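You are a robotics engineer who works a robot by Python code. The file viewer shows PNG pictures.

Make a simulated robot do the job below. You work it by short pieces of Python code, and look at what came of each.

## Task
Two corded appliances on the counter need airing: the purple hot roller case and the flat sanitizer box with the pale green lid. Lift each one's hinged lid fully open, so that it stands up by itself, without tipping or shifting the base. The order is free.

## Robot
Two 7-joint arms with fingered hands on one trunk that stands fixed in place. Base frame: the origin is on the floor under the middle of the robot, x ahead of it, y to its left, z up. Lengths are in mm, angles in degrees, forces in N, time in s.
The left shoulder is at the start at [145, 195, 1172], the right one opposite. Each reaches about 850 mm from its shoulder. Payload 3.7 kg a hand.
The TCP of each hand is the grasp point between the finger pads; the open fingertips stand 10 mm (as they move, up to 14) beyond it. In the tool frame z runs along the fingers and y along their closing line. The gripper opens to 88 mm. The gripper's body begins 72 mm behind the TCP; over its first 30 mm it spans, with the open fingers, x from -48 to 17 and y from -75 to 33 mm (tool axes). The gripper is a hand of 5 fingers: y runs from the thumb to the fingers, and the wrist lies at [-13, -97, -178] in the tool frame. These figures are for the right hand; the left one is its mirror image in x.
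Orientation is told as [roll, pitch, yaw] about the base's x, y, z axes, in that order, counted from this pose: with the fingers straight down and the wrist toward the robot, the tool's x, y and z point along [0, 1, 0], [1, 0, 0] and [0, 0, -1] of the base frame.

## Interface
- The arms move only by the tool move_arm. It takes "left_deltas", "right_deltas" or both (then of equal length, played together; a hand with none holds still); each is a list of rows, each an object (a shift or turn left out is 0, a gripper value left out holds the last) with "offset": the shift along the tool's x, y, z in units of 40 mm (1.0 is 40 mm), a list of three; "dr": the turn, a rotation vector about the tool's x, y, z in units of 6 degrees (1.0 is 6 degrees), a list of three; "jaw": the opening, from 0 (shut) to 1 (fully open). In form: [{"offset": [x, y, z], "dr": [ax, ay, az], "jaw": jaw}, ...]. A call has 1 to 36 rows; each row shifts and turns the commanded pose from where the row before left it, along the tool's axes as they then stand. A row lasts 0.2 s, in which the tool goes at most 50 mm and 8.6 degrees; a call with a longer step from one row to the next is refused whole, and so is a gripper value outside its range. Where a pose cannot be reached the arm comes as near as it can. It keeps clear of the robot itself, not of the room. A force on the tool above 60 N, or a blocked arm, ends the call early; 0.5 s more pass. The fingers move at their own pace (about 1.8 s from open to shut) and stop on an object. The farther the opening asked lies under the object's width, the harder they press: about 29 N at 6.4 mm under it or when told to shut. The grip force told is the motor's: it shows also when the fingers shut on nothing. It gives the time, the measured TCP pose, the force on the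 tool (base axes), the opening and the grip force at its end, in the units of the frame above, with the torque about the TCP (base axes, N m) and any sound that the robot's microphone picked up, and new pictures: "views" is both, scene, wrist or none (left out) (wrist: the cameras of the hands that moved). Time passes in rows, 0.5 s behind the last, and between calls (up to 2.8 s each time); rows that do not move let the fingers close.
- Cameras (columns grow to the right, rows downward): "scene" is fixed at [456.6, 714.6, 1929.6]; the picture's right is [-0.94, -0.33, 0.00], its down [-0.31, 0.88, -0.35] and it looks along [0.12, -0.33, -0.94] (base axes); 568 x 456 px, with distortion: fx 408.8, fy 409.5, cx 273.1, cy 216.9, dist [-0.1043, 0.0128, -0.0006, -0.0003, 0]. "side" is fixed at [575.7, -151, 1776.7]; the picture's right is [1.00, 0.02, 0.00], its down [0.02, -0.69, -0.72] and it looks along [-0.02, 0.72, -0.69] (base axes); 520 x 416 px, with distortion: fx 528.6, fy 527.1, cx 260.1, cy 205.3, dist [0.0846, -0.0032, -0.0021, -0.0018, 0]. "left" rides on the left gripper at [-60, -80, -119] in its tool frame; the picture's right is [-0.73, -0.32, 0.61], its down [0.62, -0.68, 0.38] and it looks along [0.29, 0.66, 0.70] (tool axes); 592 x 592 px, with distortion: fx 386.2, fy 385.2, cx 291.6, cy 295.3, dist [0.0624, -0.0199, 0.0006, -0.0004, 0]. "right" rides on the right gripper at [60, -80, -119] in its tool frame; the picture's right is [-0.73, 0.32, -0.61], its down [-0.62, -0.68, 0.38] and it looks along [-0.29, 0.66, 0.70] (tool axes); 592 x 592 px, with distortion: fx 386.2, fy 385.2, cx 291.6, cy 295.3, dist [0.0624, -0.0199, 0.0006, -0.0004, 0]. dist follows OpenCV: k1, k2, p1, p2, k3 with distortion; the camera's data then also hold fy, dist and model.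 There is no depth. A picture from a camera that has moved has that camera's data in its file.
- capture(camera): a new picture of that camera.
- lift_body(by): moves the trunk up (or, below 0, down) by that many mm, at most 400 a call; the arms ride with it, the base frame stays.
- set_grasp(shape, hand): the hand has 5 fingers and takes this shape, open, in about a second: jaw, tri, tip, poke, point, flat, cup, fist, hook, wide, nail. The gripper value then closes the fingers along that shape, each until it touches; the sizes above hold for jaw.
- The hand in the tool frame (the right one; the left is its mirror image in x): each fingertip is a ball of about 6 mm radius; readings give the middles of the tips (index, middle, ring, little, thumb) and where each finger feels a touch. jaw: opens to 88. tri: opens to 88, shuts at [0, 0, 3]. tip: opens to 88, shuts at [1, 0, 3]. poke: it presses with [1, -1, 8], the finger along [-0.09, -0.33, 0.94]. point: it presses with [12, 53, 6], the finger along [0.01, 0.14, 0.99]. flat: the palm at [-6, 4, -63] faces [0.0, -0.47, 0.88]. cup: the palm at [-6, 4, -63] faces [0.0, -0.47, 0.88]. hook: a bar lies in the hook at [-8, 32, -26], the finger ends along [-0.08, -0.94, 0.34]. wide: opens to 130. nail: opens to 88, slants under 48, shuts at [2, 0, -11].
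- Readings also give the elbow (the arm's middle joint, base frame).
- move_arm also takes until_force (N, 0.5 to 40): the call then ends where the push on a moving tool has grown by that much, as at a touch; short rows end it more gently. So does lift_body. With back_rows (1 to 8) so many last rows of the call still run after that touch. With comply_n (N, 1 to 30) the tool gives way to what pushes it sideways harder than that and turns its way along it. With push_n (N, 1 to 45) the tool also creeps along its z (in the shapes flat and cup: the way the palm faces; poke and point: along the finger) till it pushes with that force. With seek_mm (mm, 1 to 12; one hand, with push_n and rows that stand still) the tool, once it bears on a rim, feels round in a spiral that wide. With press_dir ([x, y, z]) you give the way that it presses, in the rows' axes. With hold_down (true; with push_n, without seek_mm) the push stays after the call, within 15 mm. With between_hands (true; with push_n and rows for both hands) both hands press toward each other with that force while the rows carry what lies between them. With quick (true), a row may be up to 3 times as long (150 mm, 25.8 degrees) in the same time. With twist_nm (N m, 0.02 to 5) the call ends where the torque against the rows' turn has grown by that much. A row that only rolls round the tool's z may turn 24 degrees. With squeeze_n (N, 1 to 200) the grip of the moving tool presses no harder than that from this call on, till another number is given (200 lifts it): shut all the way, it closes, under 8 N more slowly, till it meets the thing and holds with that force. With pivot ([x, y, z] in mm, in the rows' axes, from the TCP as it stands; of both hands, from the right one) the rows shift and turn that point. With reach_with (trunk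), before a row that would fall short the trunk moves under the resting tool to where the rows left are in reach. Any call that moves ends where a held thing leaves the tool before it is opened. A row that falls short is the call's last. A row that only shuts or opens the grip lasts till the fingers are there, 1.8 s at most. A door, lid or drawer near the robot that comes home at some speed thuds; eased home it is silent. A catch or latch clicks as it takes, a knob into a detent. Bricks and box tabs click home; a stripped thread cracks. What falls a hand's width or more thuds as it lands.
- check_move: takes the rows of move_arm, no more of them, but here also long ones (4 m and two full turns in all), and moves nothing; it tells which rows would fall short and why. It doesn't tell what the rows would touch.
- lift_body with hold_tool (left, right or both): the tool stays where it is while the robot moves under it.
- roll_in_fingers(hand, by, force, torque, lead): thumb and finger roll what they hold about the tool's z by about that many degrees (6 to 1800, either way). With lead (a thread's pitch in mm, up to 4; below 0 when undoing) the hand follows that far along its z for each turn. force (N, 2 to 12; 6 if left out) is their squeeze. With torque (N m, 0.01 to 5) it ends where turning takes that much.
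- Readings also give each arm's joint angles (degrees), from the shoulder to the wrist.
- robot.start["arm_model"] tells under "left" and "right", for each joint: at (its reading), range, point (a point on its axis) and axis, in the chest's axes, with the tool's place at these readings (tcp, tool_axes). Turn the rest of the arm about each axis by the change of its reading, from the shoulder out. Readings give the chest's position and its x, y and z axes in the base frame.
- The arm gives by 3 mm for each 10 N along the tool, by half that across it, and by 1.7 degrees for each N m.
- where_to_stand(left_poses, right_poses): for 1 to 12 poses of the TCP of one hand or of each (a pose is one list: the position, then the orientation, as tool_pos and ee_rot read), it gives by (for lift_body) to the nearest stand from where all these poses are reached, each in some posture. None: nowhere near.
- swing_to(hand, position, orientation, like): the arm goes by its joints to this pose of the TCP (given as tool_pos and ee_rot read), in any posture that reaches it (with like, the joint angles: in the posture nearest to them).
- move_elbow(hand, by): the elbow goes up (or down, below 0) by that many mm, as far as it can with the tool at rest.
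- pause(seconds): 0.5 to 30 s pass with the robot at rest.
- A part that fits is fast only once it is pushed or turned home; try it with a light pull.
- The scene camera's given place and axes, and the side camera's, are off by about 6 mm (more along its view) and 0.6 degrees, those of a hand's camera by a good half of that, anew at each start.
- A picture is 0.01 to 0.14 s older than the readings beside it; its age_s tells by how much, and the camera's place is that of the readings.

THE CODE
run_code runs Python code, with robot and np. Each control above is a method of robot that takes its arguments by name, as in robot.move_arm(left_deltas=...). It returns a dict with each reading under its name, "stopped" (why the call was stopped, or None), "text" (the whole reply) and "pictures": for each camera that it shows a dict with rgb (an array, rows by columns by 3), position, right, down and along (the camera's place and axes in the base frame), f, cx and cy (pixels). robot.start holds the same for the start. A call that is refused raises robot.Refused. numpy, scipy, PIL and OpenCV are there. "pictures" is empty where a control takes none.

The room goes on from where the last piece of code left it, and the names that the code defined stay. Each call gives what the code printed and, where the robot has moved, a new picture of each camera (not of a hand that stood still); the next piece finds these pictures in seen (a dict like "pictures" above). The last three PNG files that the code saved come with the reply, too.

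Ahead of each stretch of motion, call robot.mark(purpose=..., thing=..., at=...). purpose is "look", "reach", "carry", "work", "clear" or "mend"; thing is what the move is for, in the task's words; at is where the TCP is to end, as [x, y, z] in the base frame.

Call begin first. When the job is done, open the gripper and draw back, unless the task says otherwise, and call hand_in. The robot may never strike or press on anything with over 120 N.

Request:
begin()

```text
The code runs in /workdir/runs/start0.
clock: 0.0
left_tool_pos: [389.7, 472.4, 1258.1]
left_ee_rot: [0.1, 0.0, -0.1]
left_force: [0.2, 0.7, 1.0]
left_wrist_torque: [0.02, -0.02, 0.0]
left_opening: 87.7
left_grasp_force: 0.0
left_shape: jaw
left_fingertips: [[-4.7, 48.6, 2.1], [9.0, 50.6, 3.1], [23.6, 49.3, 0.3], [35.4, 47.5, -15.9], [0.3, -49.0, 0.9]]
left_joint angles: [9.0, 84.1, 72.1, 109.4, 94.8, -115.2, 15.2]
left_elbow: [152.2, 528.6, 1164.2]
right_tool_pos: [429.6, 30.2, 1248.5]
right_ee_rot: [0.0, 0.1, 0.0]
right_force: [0.3, 0.2, 0.1]
right_wrist_torque: [0.01, 0.0, -0.04]
right_opening: 87.6
right_grasp_force: 0.1
right_shape: jaw
right_fingertips: [[4.8, 48.6, 1.9], [-8.8, 48.9, 3.0], [-22.7, 50.0, -0.2], [-36.2, 48.6, -16.5], [-0.1, -50.1, 1.2]]
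right_joint angles: [135.7, 16.0, -63.7, 118.2, -87.4, 115.2, -79.4]
right_elbow: [430.3, -261.6, 1332.0]
trunk travel left (down, up): [-193.0, 222.0]
chest position: [126.2, 0.6, 1179.7]
chest axes: [[0.9475, -0.0002, -0.3197], [0.0002, 1.0, 0.0], [0.3197, -0.0001, 0.9475]]
at 0 s; pictures: scene, right, left, side
```

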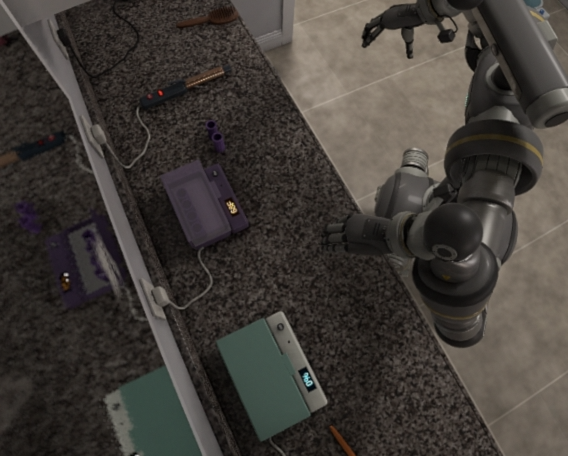

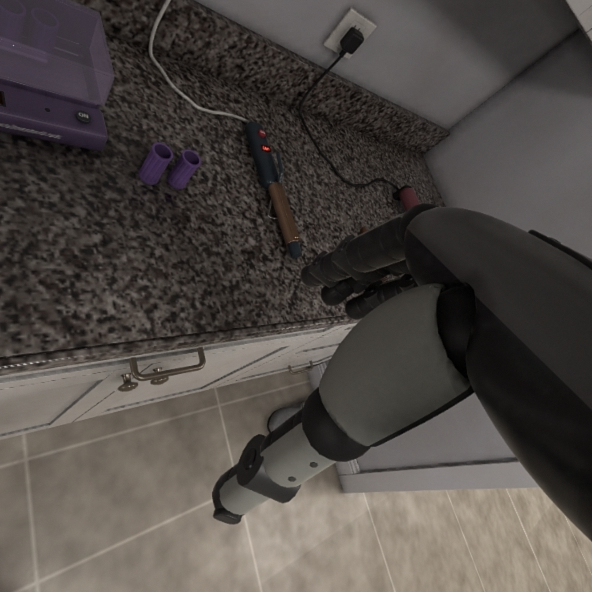

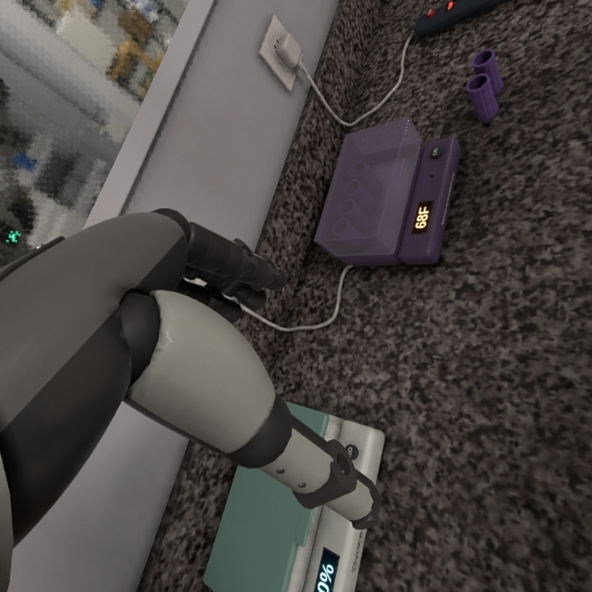

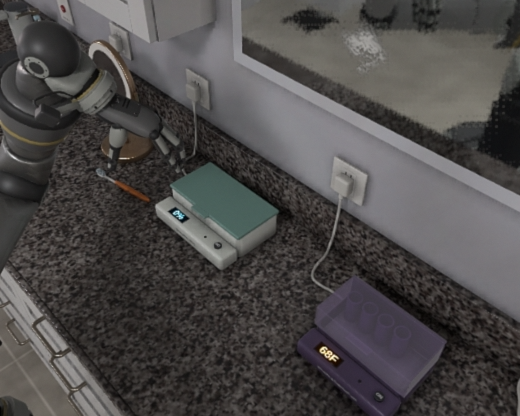

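```python
import numpy as np, cv2, os
from PIL import Image
print(os.getcwd())
st=robot.start
for k,v in st.items():
    if k not in('pictures','text'): print(k, v if k!='arm_model' else '')
print(st['arm_model'])
for c,p in st['pictures'].items():
    print(c,{k:(v if k!='rgb' else v.shape) for k,v in p.items()})
P0=st['pictures']
def crop(p,box,s,name,gam=0.7):
    a=p['rgb'] if isinstance(p,dict) else p
    x0,y0,x1,y1=box
    b=a[y0:y1,x0:x1].astype(np.float32)/255
    b=(b**gam*255).astype(np.uint8)
    b=cv2.resize(b,None,fx=s,fy=s,interpolation=cv2.INTER_CUBIC)
    Image.fromarray(b).save(name)
crop(P0['side'],(140,150,300,280),7,'a.png')
crop(P0['side'],(285,265,460,416),6,'b.png')
crop(P0['left'],(300,100,480,290),6,'c.png')
```

```text
/workdir/runs/start0
stopped None
clock 0.0
left_tool_pos [389.7, 472.4, 1258.1]
left_ee_rot [0.1, 0.0, -0.1]
left_force [0.2, 0.7, 1.0]
left_wrist_torque [0.02, -0.02, 0.0]
left_opening 87.7
left_grasp_force 0.0
left_shape jaw
left_fingertips [[-4.7, 48.6, 2.1], [9.0, 50.6, 3.1], [23.6, 49.3, 0.3], [35.4, 47.5, -15.9], [0.3, -49.0, 0.9]]
left_joint angles [9.0, 84.1, 72.1, 109.4, 94.8, -115.2, 15.2]
left_elbow [152.2, 528.6, 1164.2]
right_tool_pos [429.6, 30.2, 1248.5]
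right_ee_rot [0.0, 0.1, 0.0]
right_force [0.3, 0.2, 0.1]
right_wrist_torque [0.01, 0.0, -0.04]
right_opening 87.6
right_grasp_force 0.1
right_shape jaw
right_fingertips [[4.8, 48.6, 1.9], [-8.8, 48.9, 3.0], [-22.7, 50.0, -0.2], [-36.2, 48.6, -16.5], [-0.1, -50.1, 1.2]]
right_joint angles [135.7, 16.0, -63.7, 118.2, -87.4, 115.2, -79.4]
right_elbow [430.3, -261.6, 1332.0]
trunk travel left (down, up) [-193.0, 222.0]
chest position [126.2, 0.6, 1179.7]
chest axes [[0.9475, -0.0002, -0.3197], [0.0002, 1.0, 0.0], [0.3197, -0.0001, 0.9475]]
arm_model 
{'left': {'at': [8.98, 84.11, 72.11, 109.38, 94.77, -115.16, 15.2], 'range': [[-66.0, 170.0], [-23.0, 147.0], [-147.0, 147.0], [2.0, 144.0], [-164.0, 164.0], [-115.0, 115.0], [-172.0, 172.0]], 'point': [[20.0, 125.0, 0.0], [20.0, 195.0, 0.0], [21.6, 294.3, -10.1], [30.0, 529.0, -4.2], [45.9, 534.7, 97.1], [75.5, 485.0, 297.9], [120.9, 485.0, 266.8]], 'axis': [[0.0, -1.0, 0.0], [0.9878, 0.0, 0.156], [-0.016, -0.9947, 0.1013], [0.9877, -0.0315, -0.1534], [-0.1417, 0.238, -0.9609], [-0.1487, -0.9648, -0.217], [-0.8256, 0.0003, 0.5643]], 'slides': [False, False, False, False, False, False, False], 'tcp': [224.2, 472.4, 160.3], 'tool_axes': [[0.0007, 1.0, 0.0006], [0.9475, -0.0009, 0.3197], [0.3197, 0.0003, -0.9475]]}, 'right': {'at': [135.74, 15.98, -63.71, 118.2, -87.41, 115.16, -79.41], 'range': [[-66.0, 170.0], [-23.0, 147.0], [-147.0, 147.0], [2.0, 144.0], [-164.0, 164.0], [-115.0, 115.0], [-172.0, 172.0]], 'point': [[20.0, -125.0, 0.0], [20.0, -195.0, 0.0], [87.0, -222.5, 68.7], [239.0, -260.7, 243.7], [210.9, -168.3, 278.9], [118.0, 17.5, 300.4], [163.3, 17.5, 269.3]], 'axis': [[0.0, -1.0, 0.0], [0.7162, 0.0, -0.6979], [0.671, -0.2752, 0.6885], [-0.7272, -0.4259, 0.5384], [-0.4449, 0.8896, 0.1028], [-0.5551, -0.1839, -0.8112],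 [0.8253, 0.0001, -0.5647]], 'slides': [False, False, False, False, False, False, False], 'tcp': [266.5, 30.1, 162.8], 'tool_axes': [[-0.0001, 1.0, 0.0], [0.9477, 0.0001, 0.3192], [0.3192, 0.0, -0.9477]]}}
scene {'position': array([ 456.6,  714.6, 1929.6]), 'right': array([-0.9446, -0.3283,  0.    ]), 'down': array([-0.3074,  0.8844, -0.3512]), 'along': array([ 0.1153, -0.3317, -0.9363]), 'f': 408.8, 'cx': 273.1, 'cy': 216.9, 'fy': 409.5, 'dist': array([-0.1043,  0.0128, -0.0006, -0.0003,  0.    ]), 'model': 'radial', 'age_s': 0.071, 'rgb': (456, 568, 3)}
right {'position': array([ 351.9,   90.8, 1366.1]), 'right': array([ 0.3231, -0.7263,  0.6067]), 'down': array([-0.6805, -0.6238, -0.3845]), 'along': array([ 0.6577, -0.2887, -0.6958]), 'f': 386.2, 'cx': 291.6, 'cy': 295.3, 'fy': 385.2, 'dist': array([ 0.0624, -0.0199,  0.0006, -0.0004,  0.    ]), 'model': 'radial', 'age_s': 0.017, 'rgb': (592, 592, 3)}
left {'position': array([ 309. ,  412.5, 1377.7]), 'right': array([-0.3225, -0.7267, -0.6065]), 'down': array([-0.6815,  0.623 , -0.3842]), 'along': array([ 0.657 ,  0.2894, -0.6961]), 'f': 386.2, 'cx': 291.6, 'cy': 295.3, 'fy': 385.2, 'dist': array([ 0.0624, -0.0199,  0.0006, -0.0004,  0.    ]), 'model': 'radial', 'age_s': 0.032, 'rgb': (592, 592, 3)}
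side {'position': array([ 575.7, -151. , 1776.7]), 'right': array([0.9997, 0.0231, 0.    ]), 'down': array([ 0.0159, -0.6912, -0.7225]), 'along': array([-0.0167,  0.7223, -0.6914]), 'f': 528.6, 'cx': 260.1, 'cy': 205.3, 'fy': 527.1, 'dist': array([ 0.0846, -0.0032, -0.0021, -0.0018,  0.    ]), 'model': 'radial', 'age_s': 0.047, 'rgb': (416, 520, 3)}
at 0 s; pictures: a.png, b.png, c.png
```

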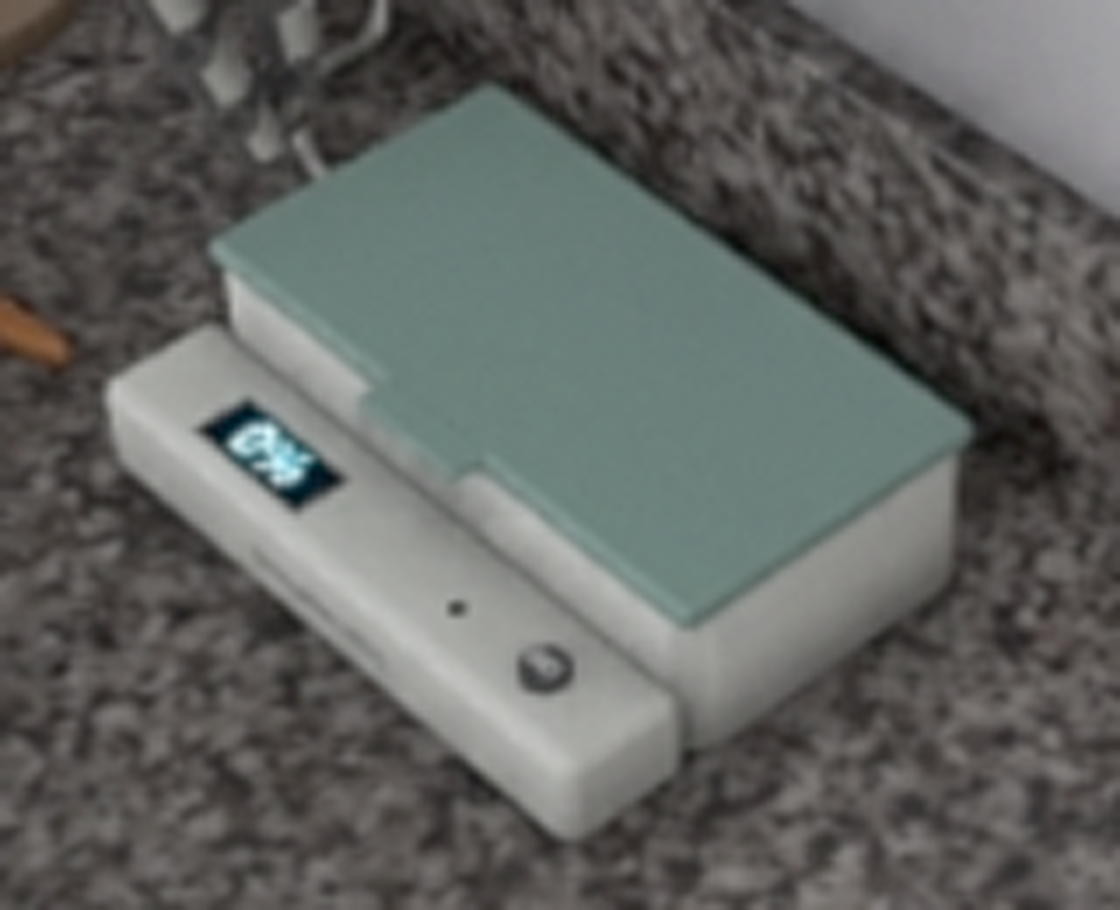

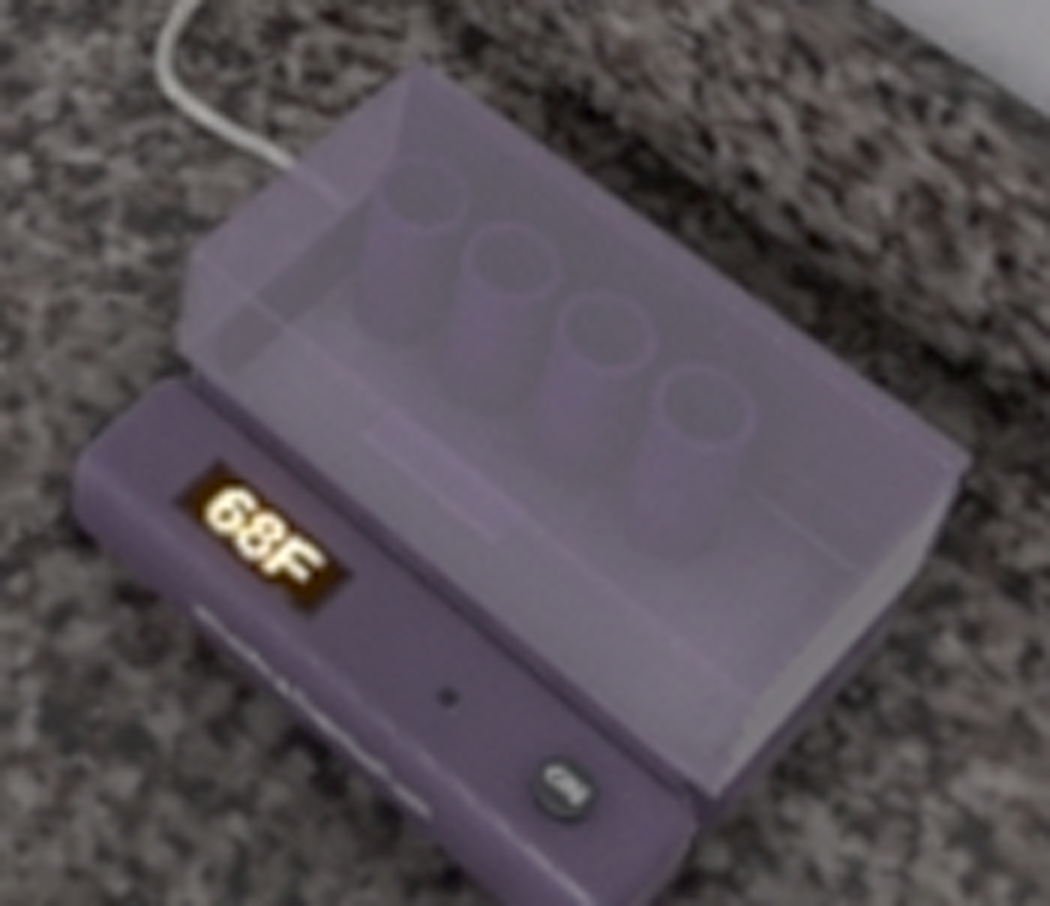

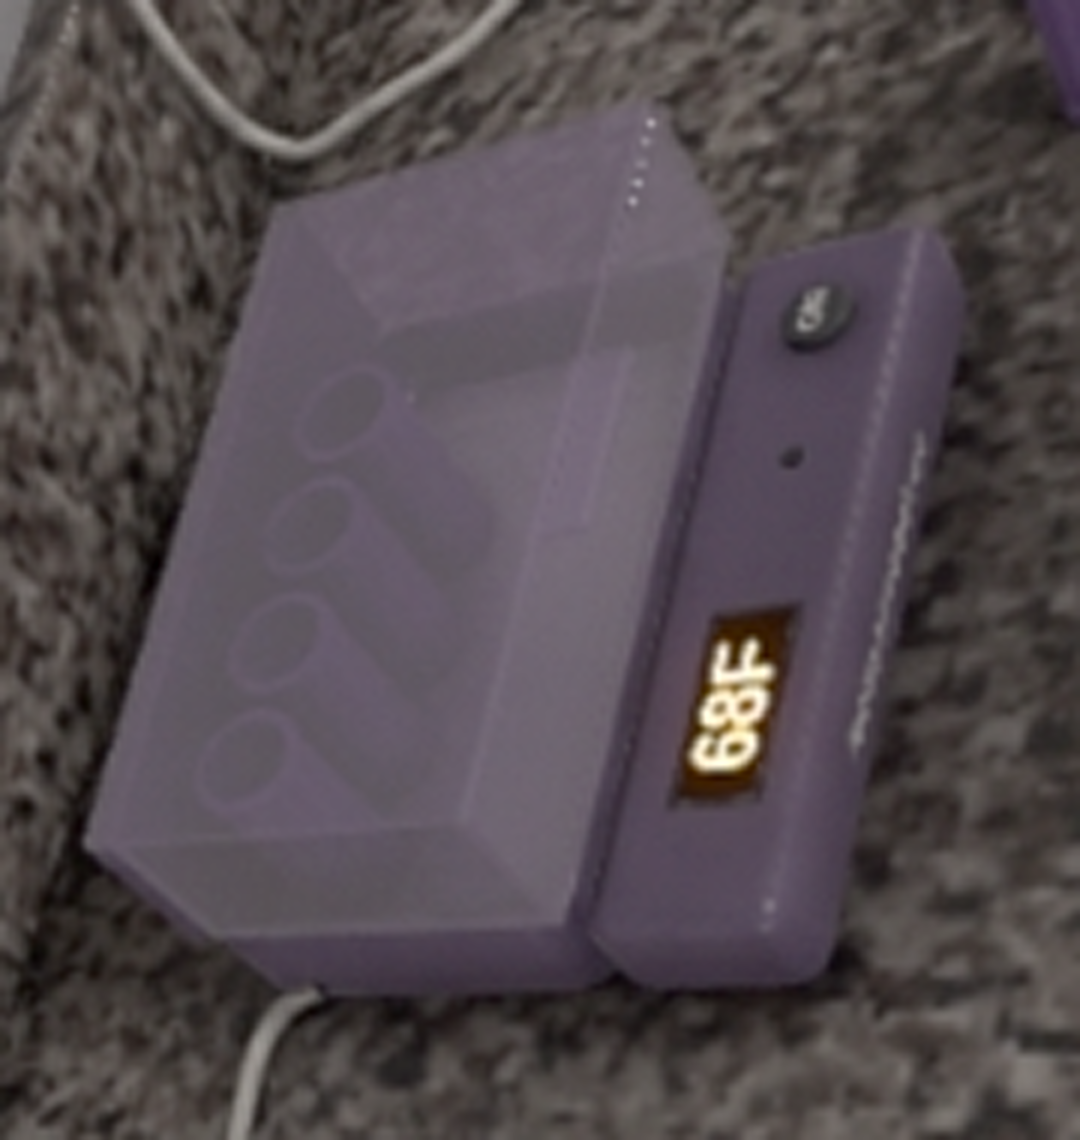

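```python
def avg(cam,n=6):
    ps=[robot.capture(camera=cam)['pictures'][cam] for _ in range(n)]
    p=dict(ps[-1]); p['rgb']=np.mean([q['rgb'].astype(np.float32) for q in ps],0).round().astype(np.uint8)
    return p
A={c:avg(c) for c in ('scene','side','left','right')}
crop(A['scene'],(145,145,265,265),9,'a.png',0.6)
crop(A['scene'],(205,300,345,456),7,'b.png',0.6)
crop(A['left'],(190,390,400,592),5,'c.png',0.6)
```

```text
at 0 s; pictures: a.png, b.png, c.png
```

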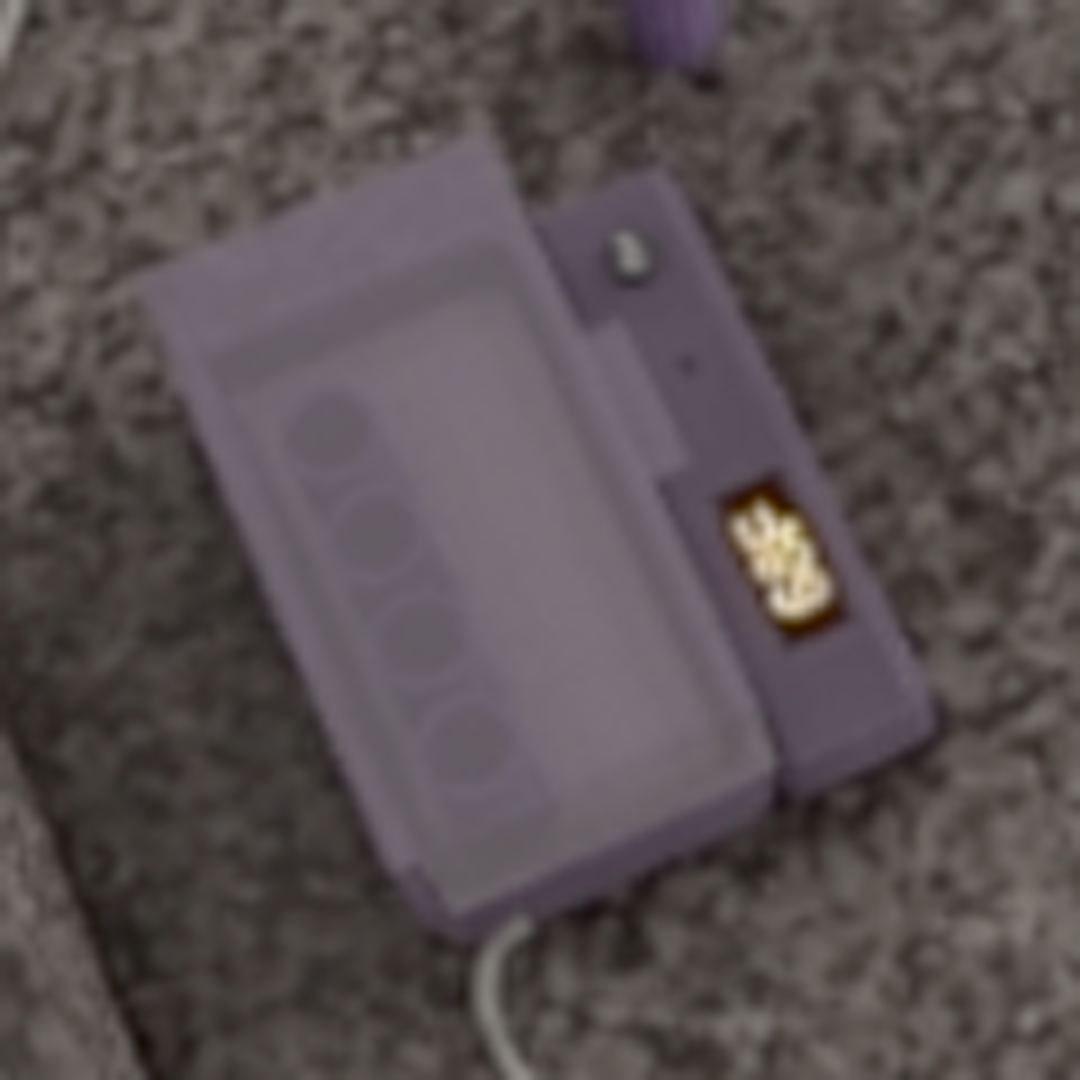

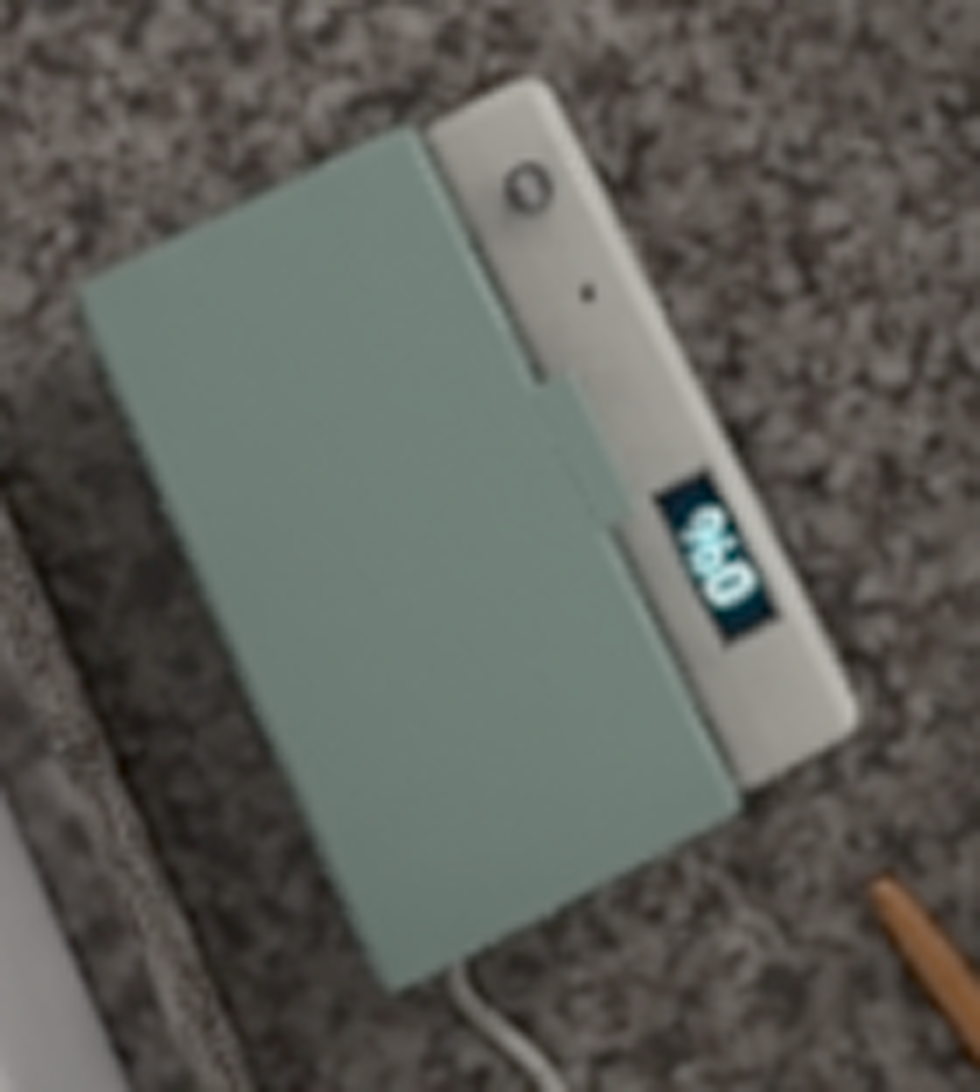

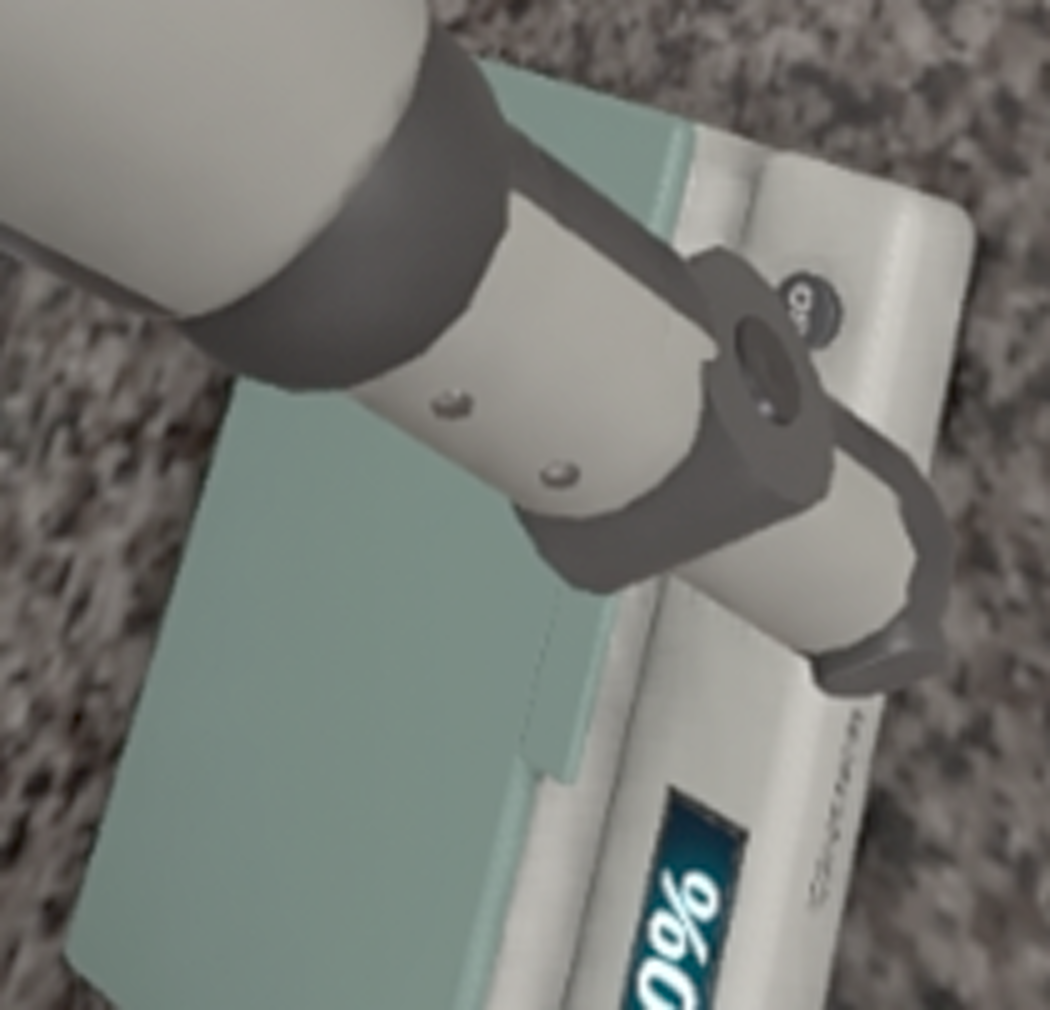

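```python
from scipy.optimize import least_squares
from scipy.spatial.transform import Rotation as Rot
np.set_printoptions(precision=1,suppress=True,linewidth=160)
def Kd(p): return np.array([[p['f'],0,p['cx']],[0,p['fy'],p['cy']],[0,0,1.]]),np.array(p['dist'],float)
def Rc(p): return np.array([p['right'],p['down'],p['along']],float)
def proj(p,X):
    X=np.atleast_2d(np.array(X,float)); K,d=Kd(p)
    Y=(X-p['position'])@Rc(p).T
    return cv2.projectPoints(Y,np.zeros(3),np.zeros(3),K,d)[0].reshape(-1,2)
def ray(p,uv):
    K,d=Kd(p); n=cv2.undistortPoints(np.array([[uv]],float),K,d)[0,0]
    v=Rc(p).T@np.array([n[0],n[1],1]); return v/np.linalg.norm(v)
def onz(p,uv,z):
    v=ray(p,uv); return p['position']+v*(z-p['position'][2])/v[2]
def tri(obs):
    M=np.zeros((3,3));b=np.zeros(3)
    for p,uv in obs:
        v=ray(p,uv);Q=np.eye(3)-np.outer(v,v);M+=Q;b+=Q@p['position']
    X=np.linalg.solve(M,b)
    return X,[round(float(np.linalg.norm(proj(p,X)[0]-uv)),1) for p,uv in obs]
def U(box,s): return lambda x,y:np.array([box[0]+(x+.5)/s-.5,box[1]+(y+.5)/s-.5])
sg=U((140,150),7); sp=U((285,265),6); lp=U((300,100),6)
cp=U((145,145),9); cg=U((205,300),7); lg=U((190,390),5)
S,D,L,R=A['scene'],A['side'],A['left'],A['right']
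obs={
'g_FR':[(S,cg(412,124)),(D,sg(688,614)),(L,lg(682,120))],
'g_FL':[(S,cg(742,803)),(D,sg(210,248))],
'g_BR':[(S,cg(78,290)),(D,sg(975,428))],
'g_BL':[(S,cg(393,995)),(D,sg(490,82)),(L,lg(65,950))],
'g_tabR':[(S,cg(570,374)),(D,sg(455,472))],
'g_tabL':[(S,cg(632,510)),(D,sg(360,400)),(L,lg(565,778))],
'g_btn':[(S,cg(528,187)),(D,sg(545,665)),(L,lg(803,308))],
'g_led':[(S,cg(588,292)),(D,sg(457,607))],
'g_dispFR':[(S,cg(706,468)),(D,sg(298,510)),(L,lg(748,833))],
'g_dispBR':[(S,cg(654,494)),(D,sg(346,480)),(L,lg(673,785))],
'p_FR':[(S,cp(482,125)),(D,sp(757,712)),(L,lp(650,100))],
'p_FL':[(D,sp(192,255)),(L,lp(465,822))],
'p_BR':[(S,cp(132,283)),(D,sp(970,460)),(L,lp(277,208))],
'p_BL':[(S,cp(392,878)),(D,sp(418,60)),(L,lp(84,845))],
'p_tabR':[(S,cp(622,316)),(D,sp(490,540)),(L,lp(632,350))],
'p_tabL':[(S,cp(692,464)),(D,sp(362,435)),(L,lp(585,522))],
'p_btn':[(S,cp(628,255)),(D,sp(565,786)),(L,lp(812,312))],
'p_led':[(S,cp(688,363)),(D,sp(448,697)),(L,lp(792,458))],
'p_lowFR':[(D,sp(712,797)),(L,lp(730,243))],
'p_lowFL':[(D,sp(177,345)),(L,lp(565,925)),(S,cp(775,768))],
'p_lowBL':[(L,lp(215,935)),(S,cp(452,915))],
}
for k,o in obs.items():
    print(k,*tri(o))
crop(A['right'],(0,0,220,200),5,'a.png',0.6)
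crop(A['side'],(285,265,460,416),6,'b.png',0.6)
crop(A['side'],(0,0,520,416),2.5,'c.png',0.6)
```

```text
g_FR [513.7 613.7 952.4] [0.9, 1.7, 1.9]
g_FL [342.9 781.  946.3] [1.0, 1.0]
g_BR [600.5 701.4 945.4] [1.0, 1.0]
g_BL [429.9 869.6 950.7] [0.6, 1.4, 1.9]
g_tabR [436.8 672.8 949.9] [1.2, 1.3]
g_tabL [404.  706.9 950.4] [1.2, 1.9, 1.9]
g_btn [469.6 617.6 923.7] [1.3, 2.1, 1.9]
g_led [438.6 643.6 918.7] [1.4, 1.5]
g_dispFR [383.3 685.8 919.7] [1.1, 1.7, 1.3]
g_dispBR [397.6 699.3 921. ] [1.0, 1.9, 2.0]
p_FR [815.1 285.2 969. ] [1.3, 3.8, 3.7]
p_FL [668.6 427.8 970.3] [2.4, 3.3]
p_BR [891.2 364.8 969.7] [1.4, 4.0, 2.2]
p_BL [747.7 505.7 970.8] [1.1, 3.0, 2.3]
p_tabR [749.5 331.2 972.6] [1.8, 3.5, 3.1]
p_tabL [715.9 365.5 971.2] [0.8, 3.0, 3.0]
p_btn [773. 288. 918.] [1.5, 4.1, 2.9]
p_led [743.1 315.1 914.5] [1.4, 3.5, 2.9]
p_lowFR [810.9 287.  917.5] [3.1, 3.4]
p_lowFL [669.8 427.9 920. ] [2.8, 1.8, 1.4]
p_lowBL [743.8 501.1 922.4] [0.8, 0.5]
at 0 s; pictures: a.png, b.png, c.png
```

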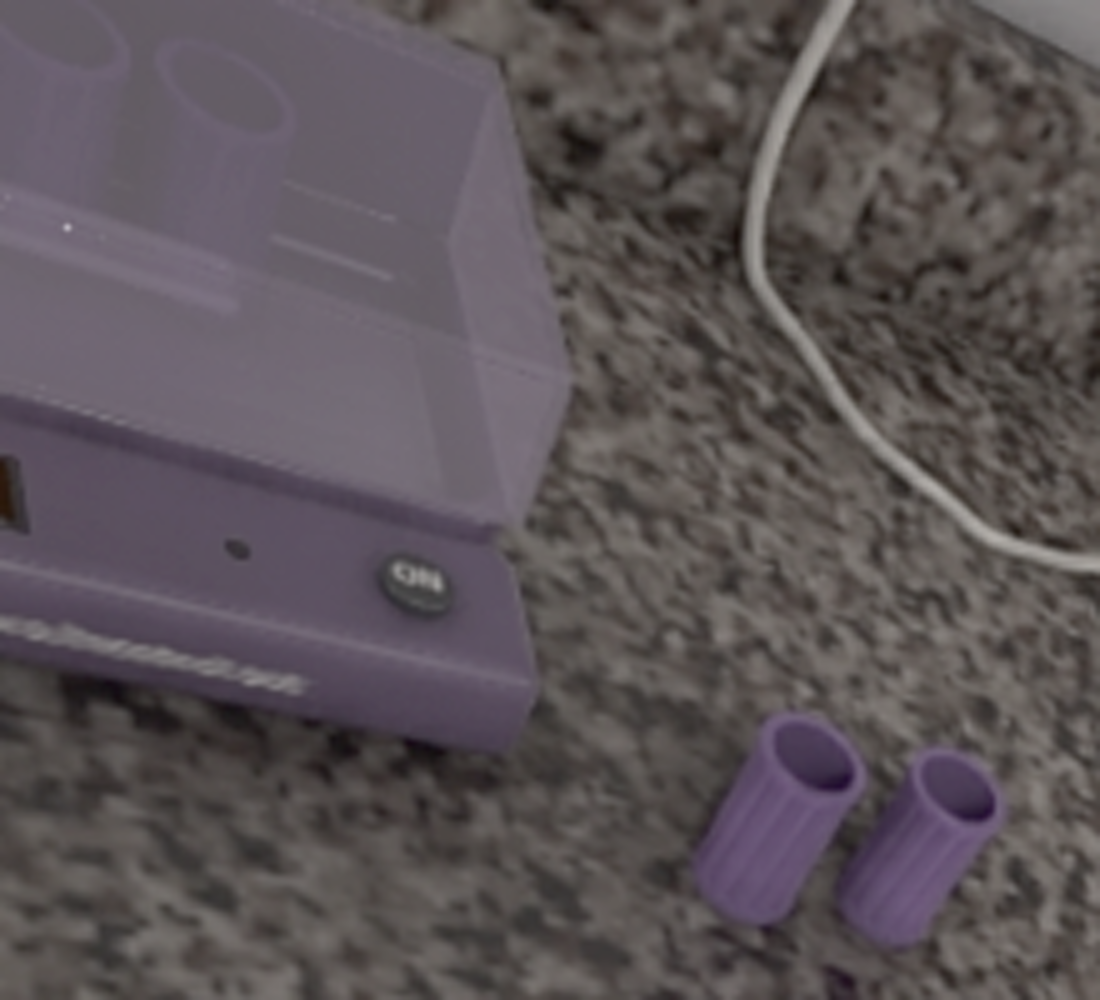

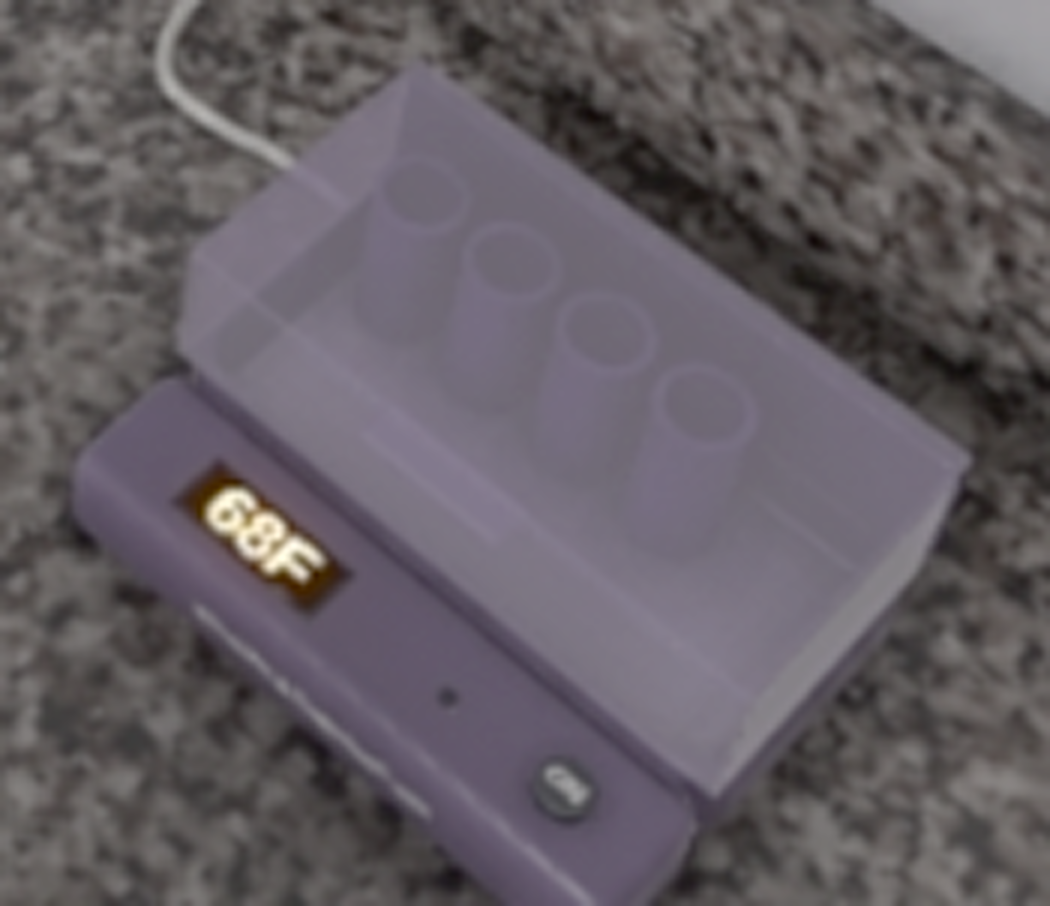

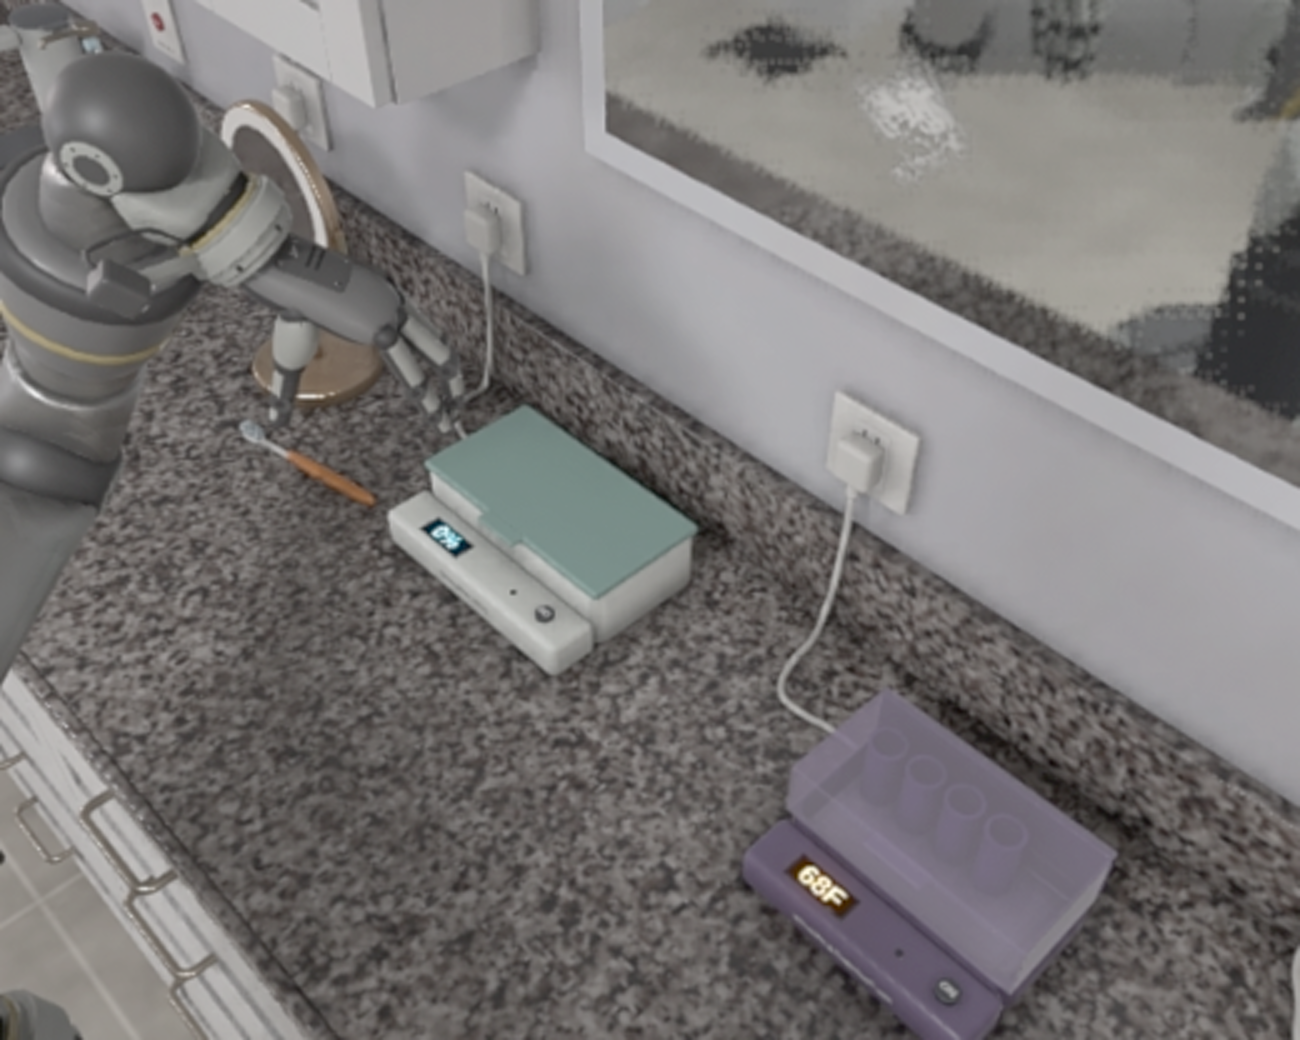

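```python
rp=U((0,0),5)
obs['p_FR'].append((R,rp(570,378))); obs['p_BR'].append((R,rp(498,60))); obs['p_tabR'].append((R,rp(238,296)))
obs['p_btn'].append((R,rp(417,578))); obs['p_led'].append((R,rp(238,549))); obs['p_lowFR'].append((R,rp(517,532)))
crop(L,(230,0,592,200),3.5,'a.png',0.6)
crop(S,(60,60,300,340),4,'b.png',0.6)
crop(R,(130,0,460,280),3.5,'c.png',0.6)
```

```text
at 0 s; pictures: a.png, b.png, c.png
```

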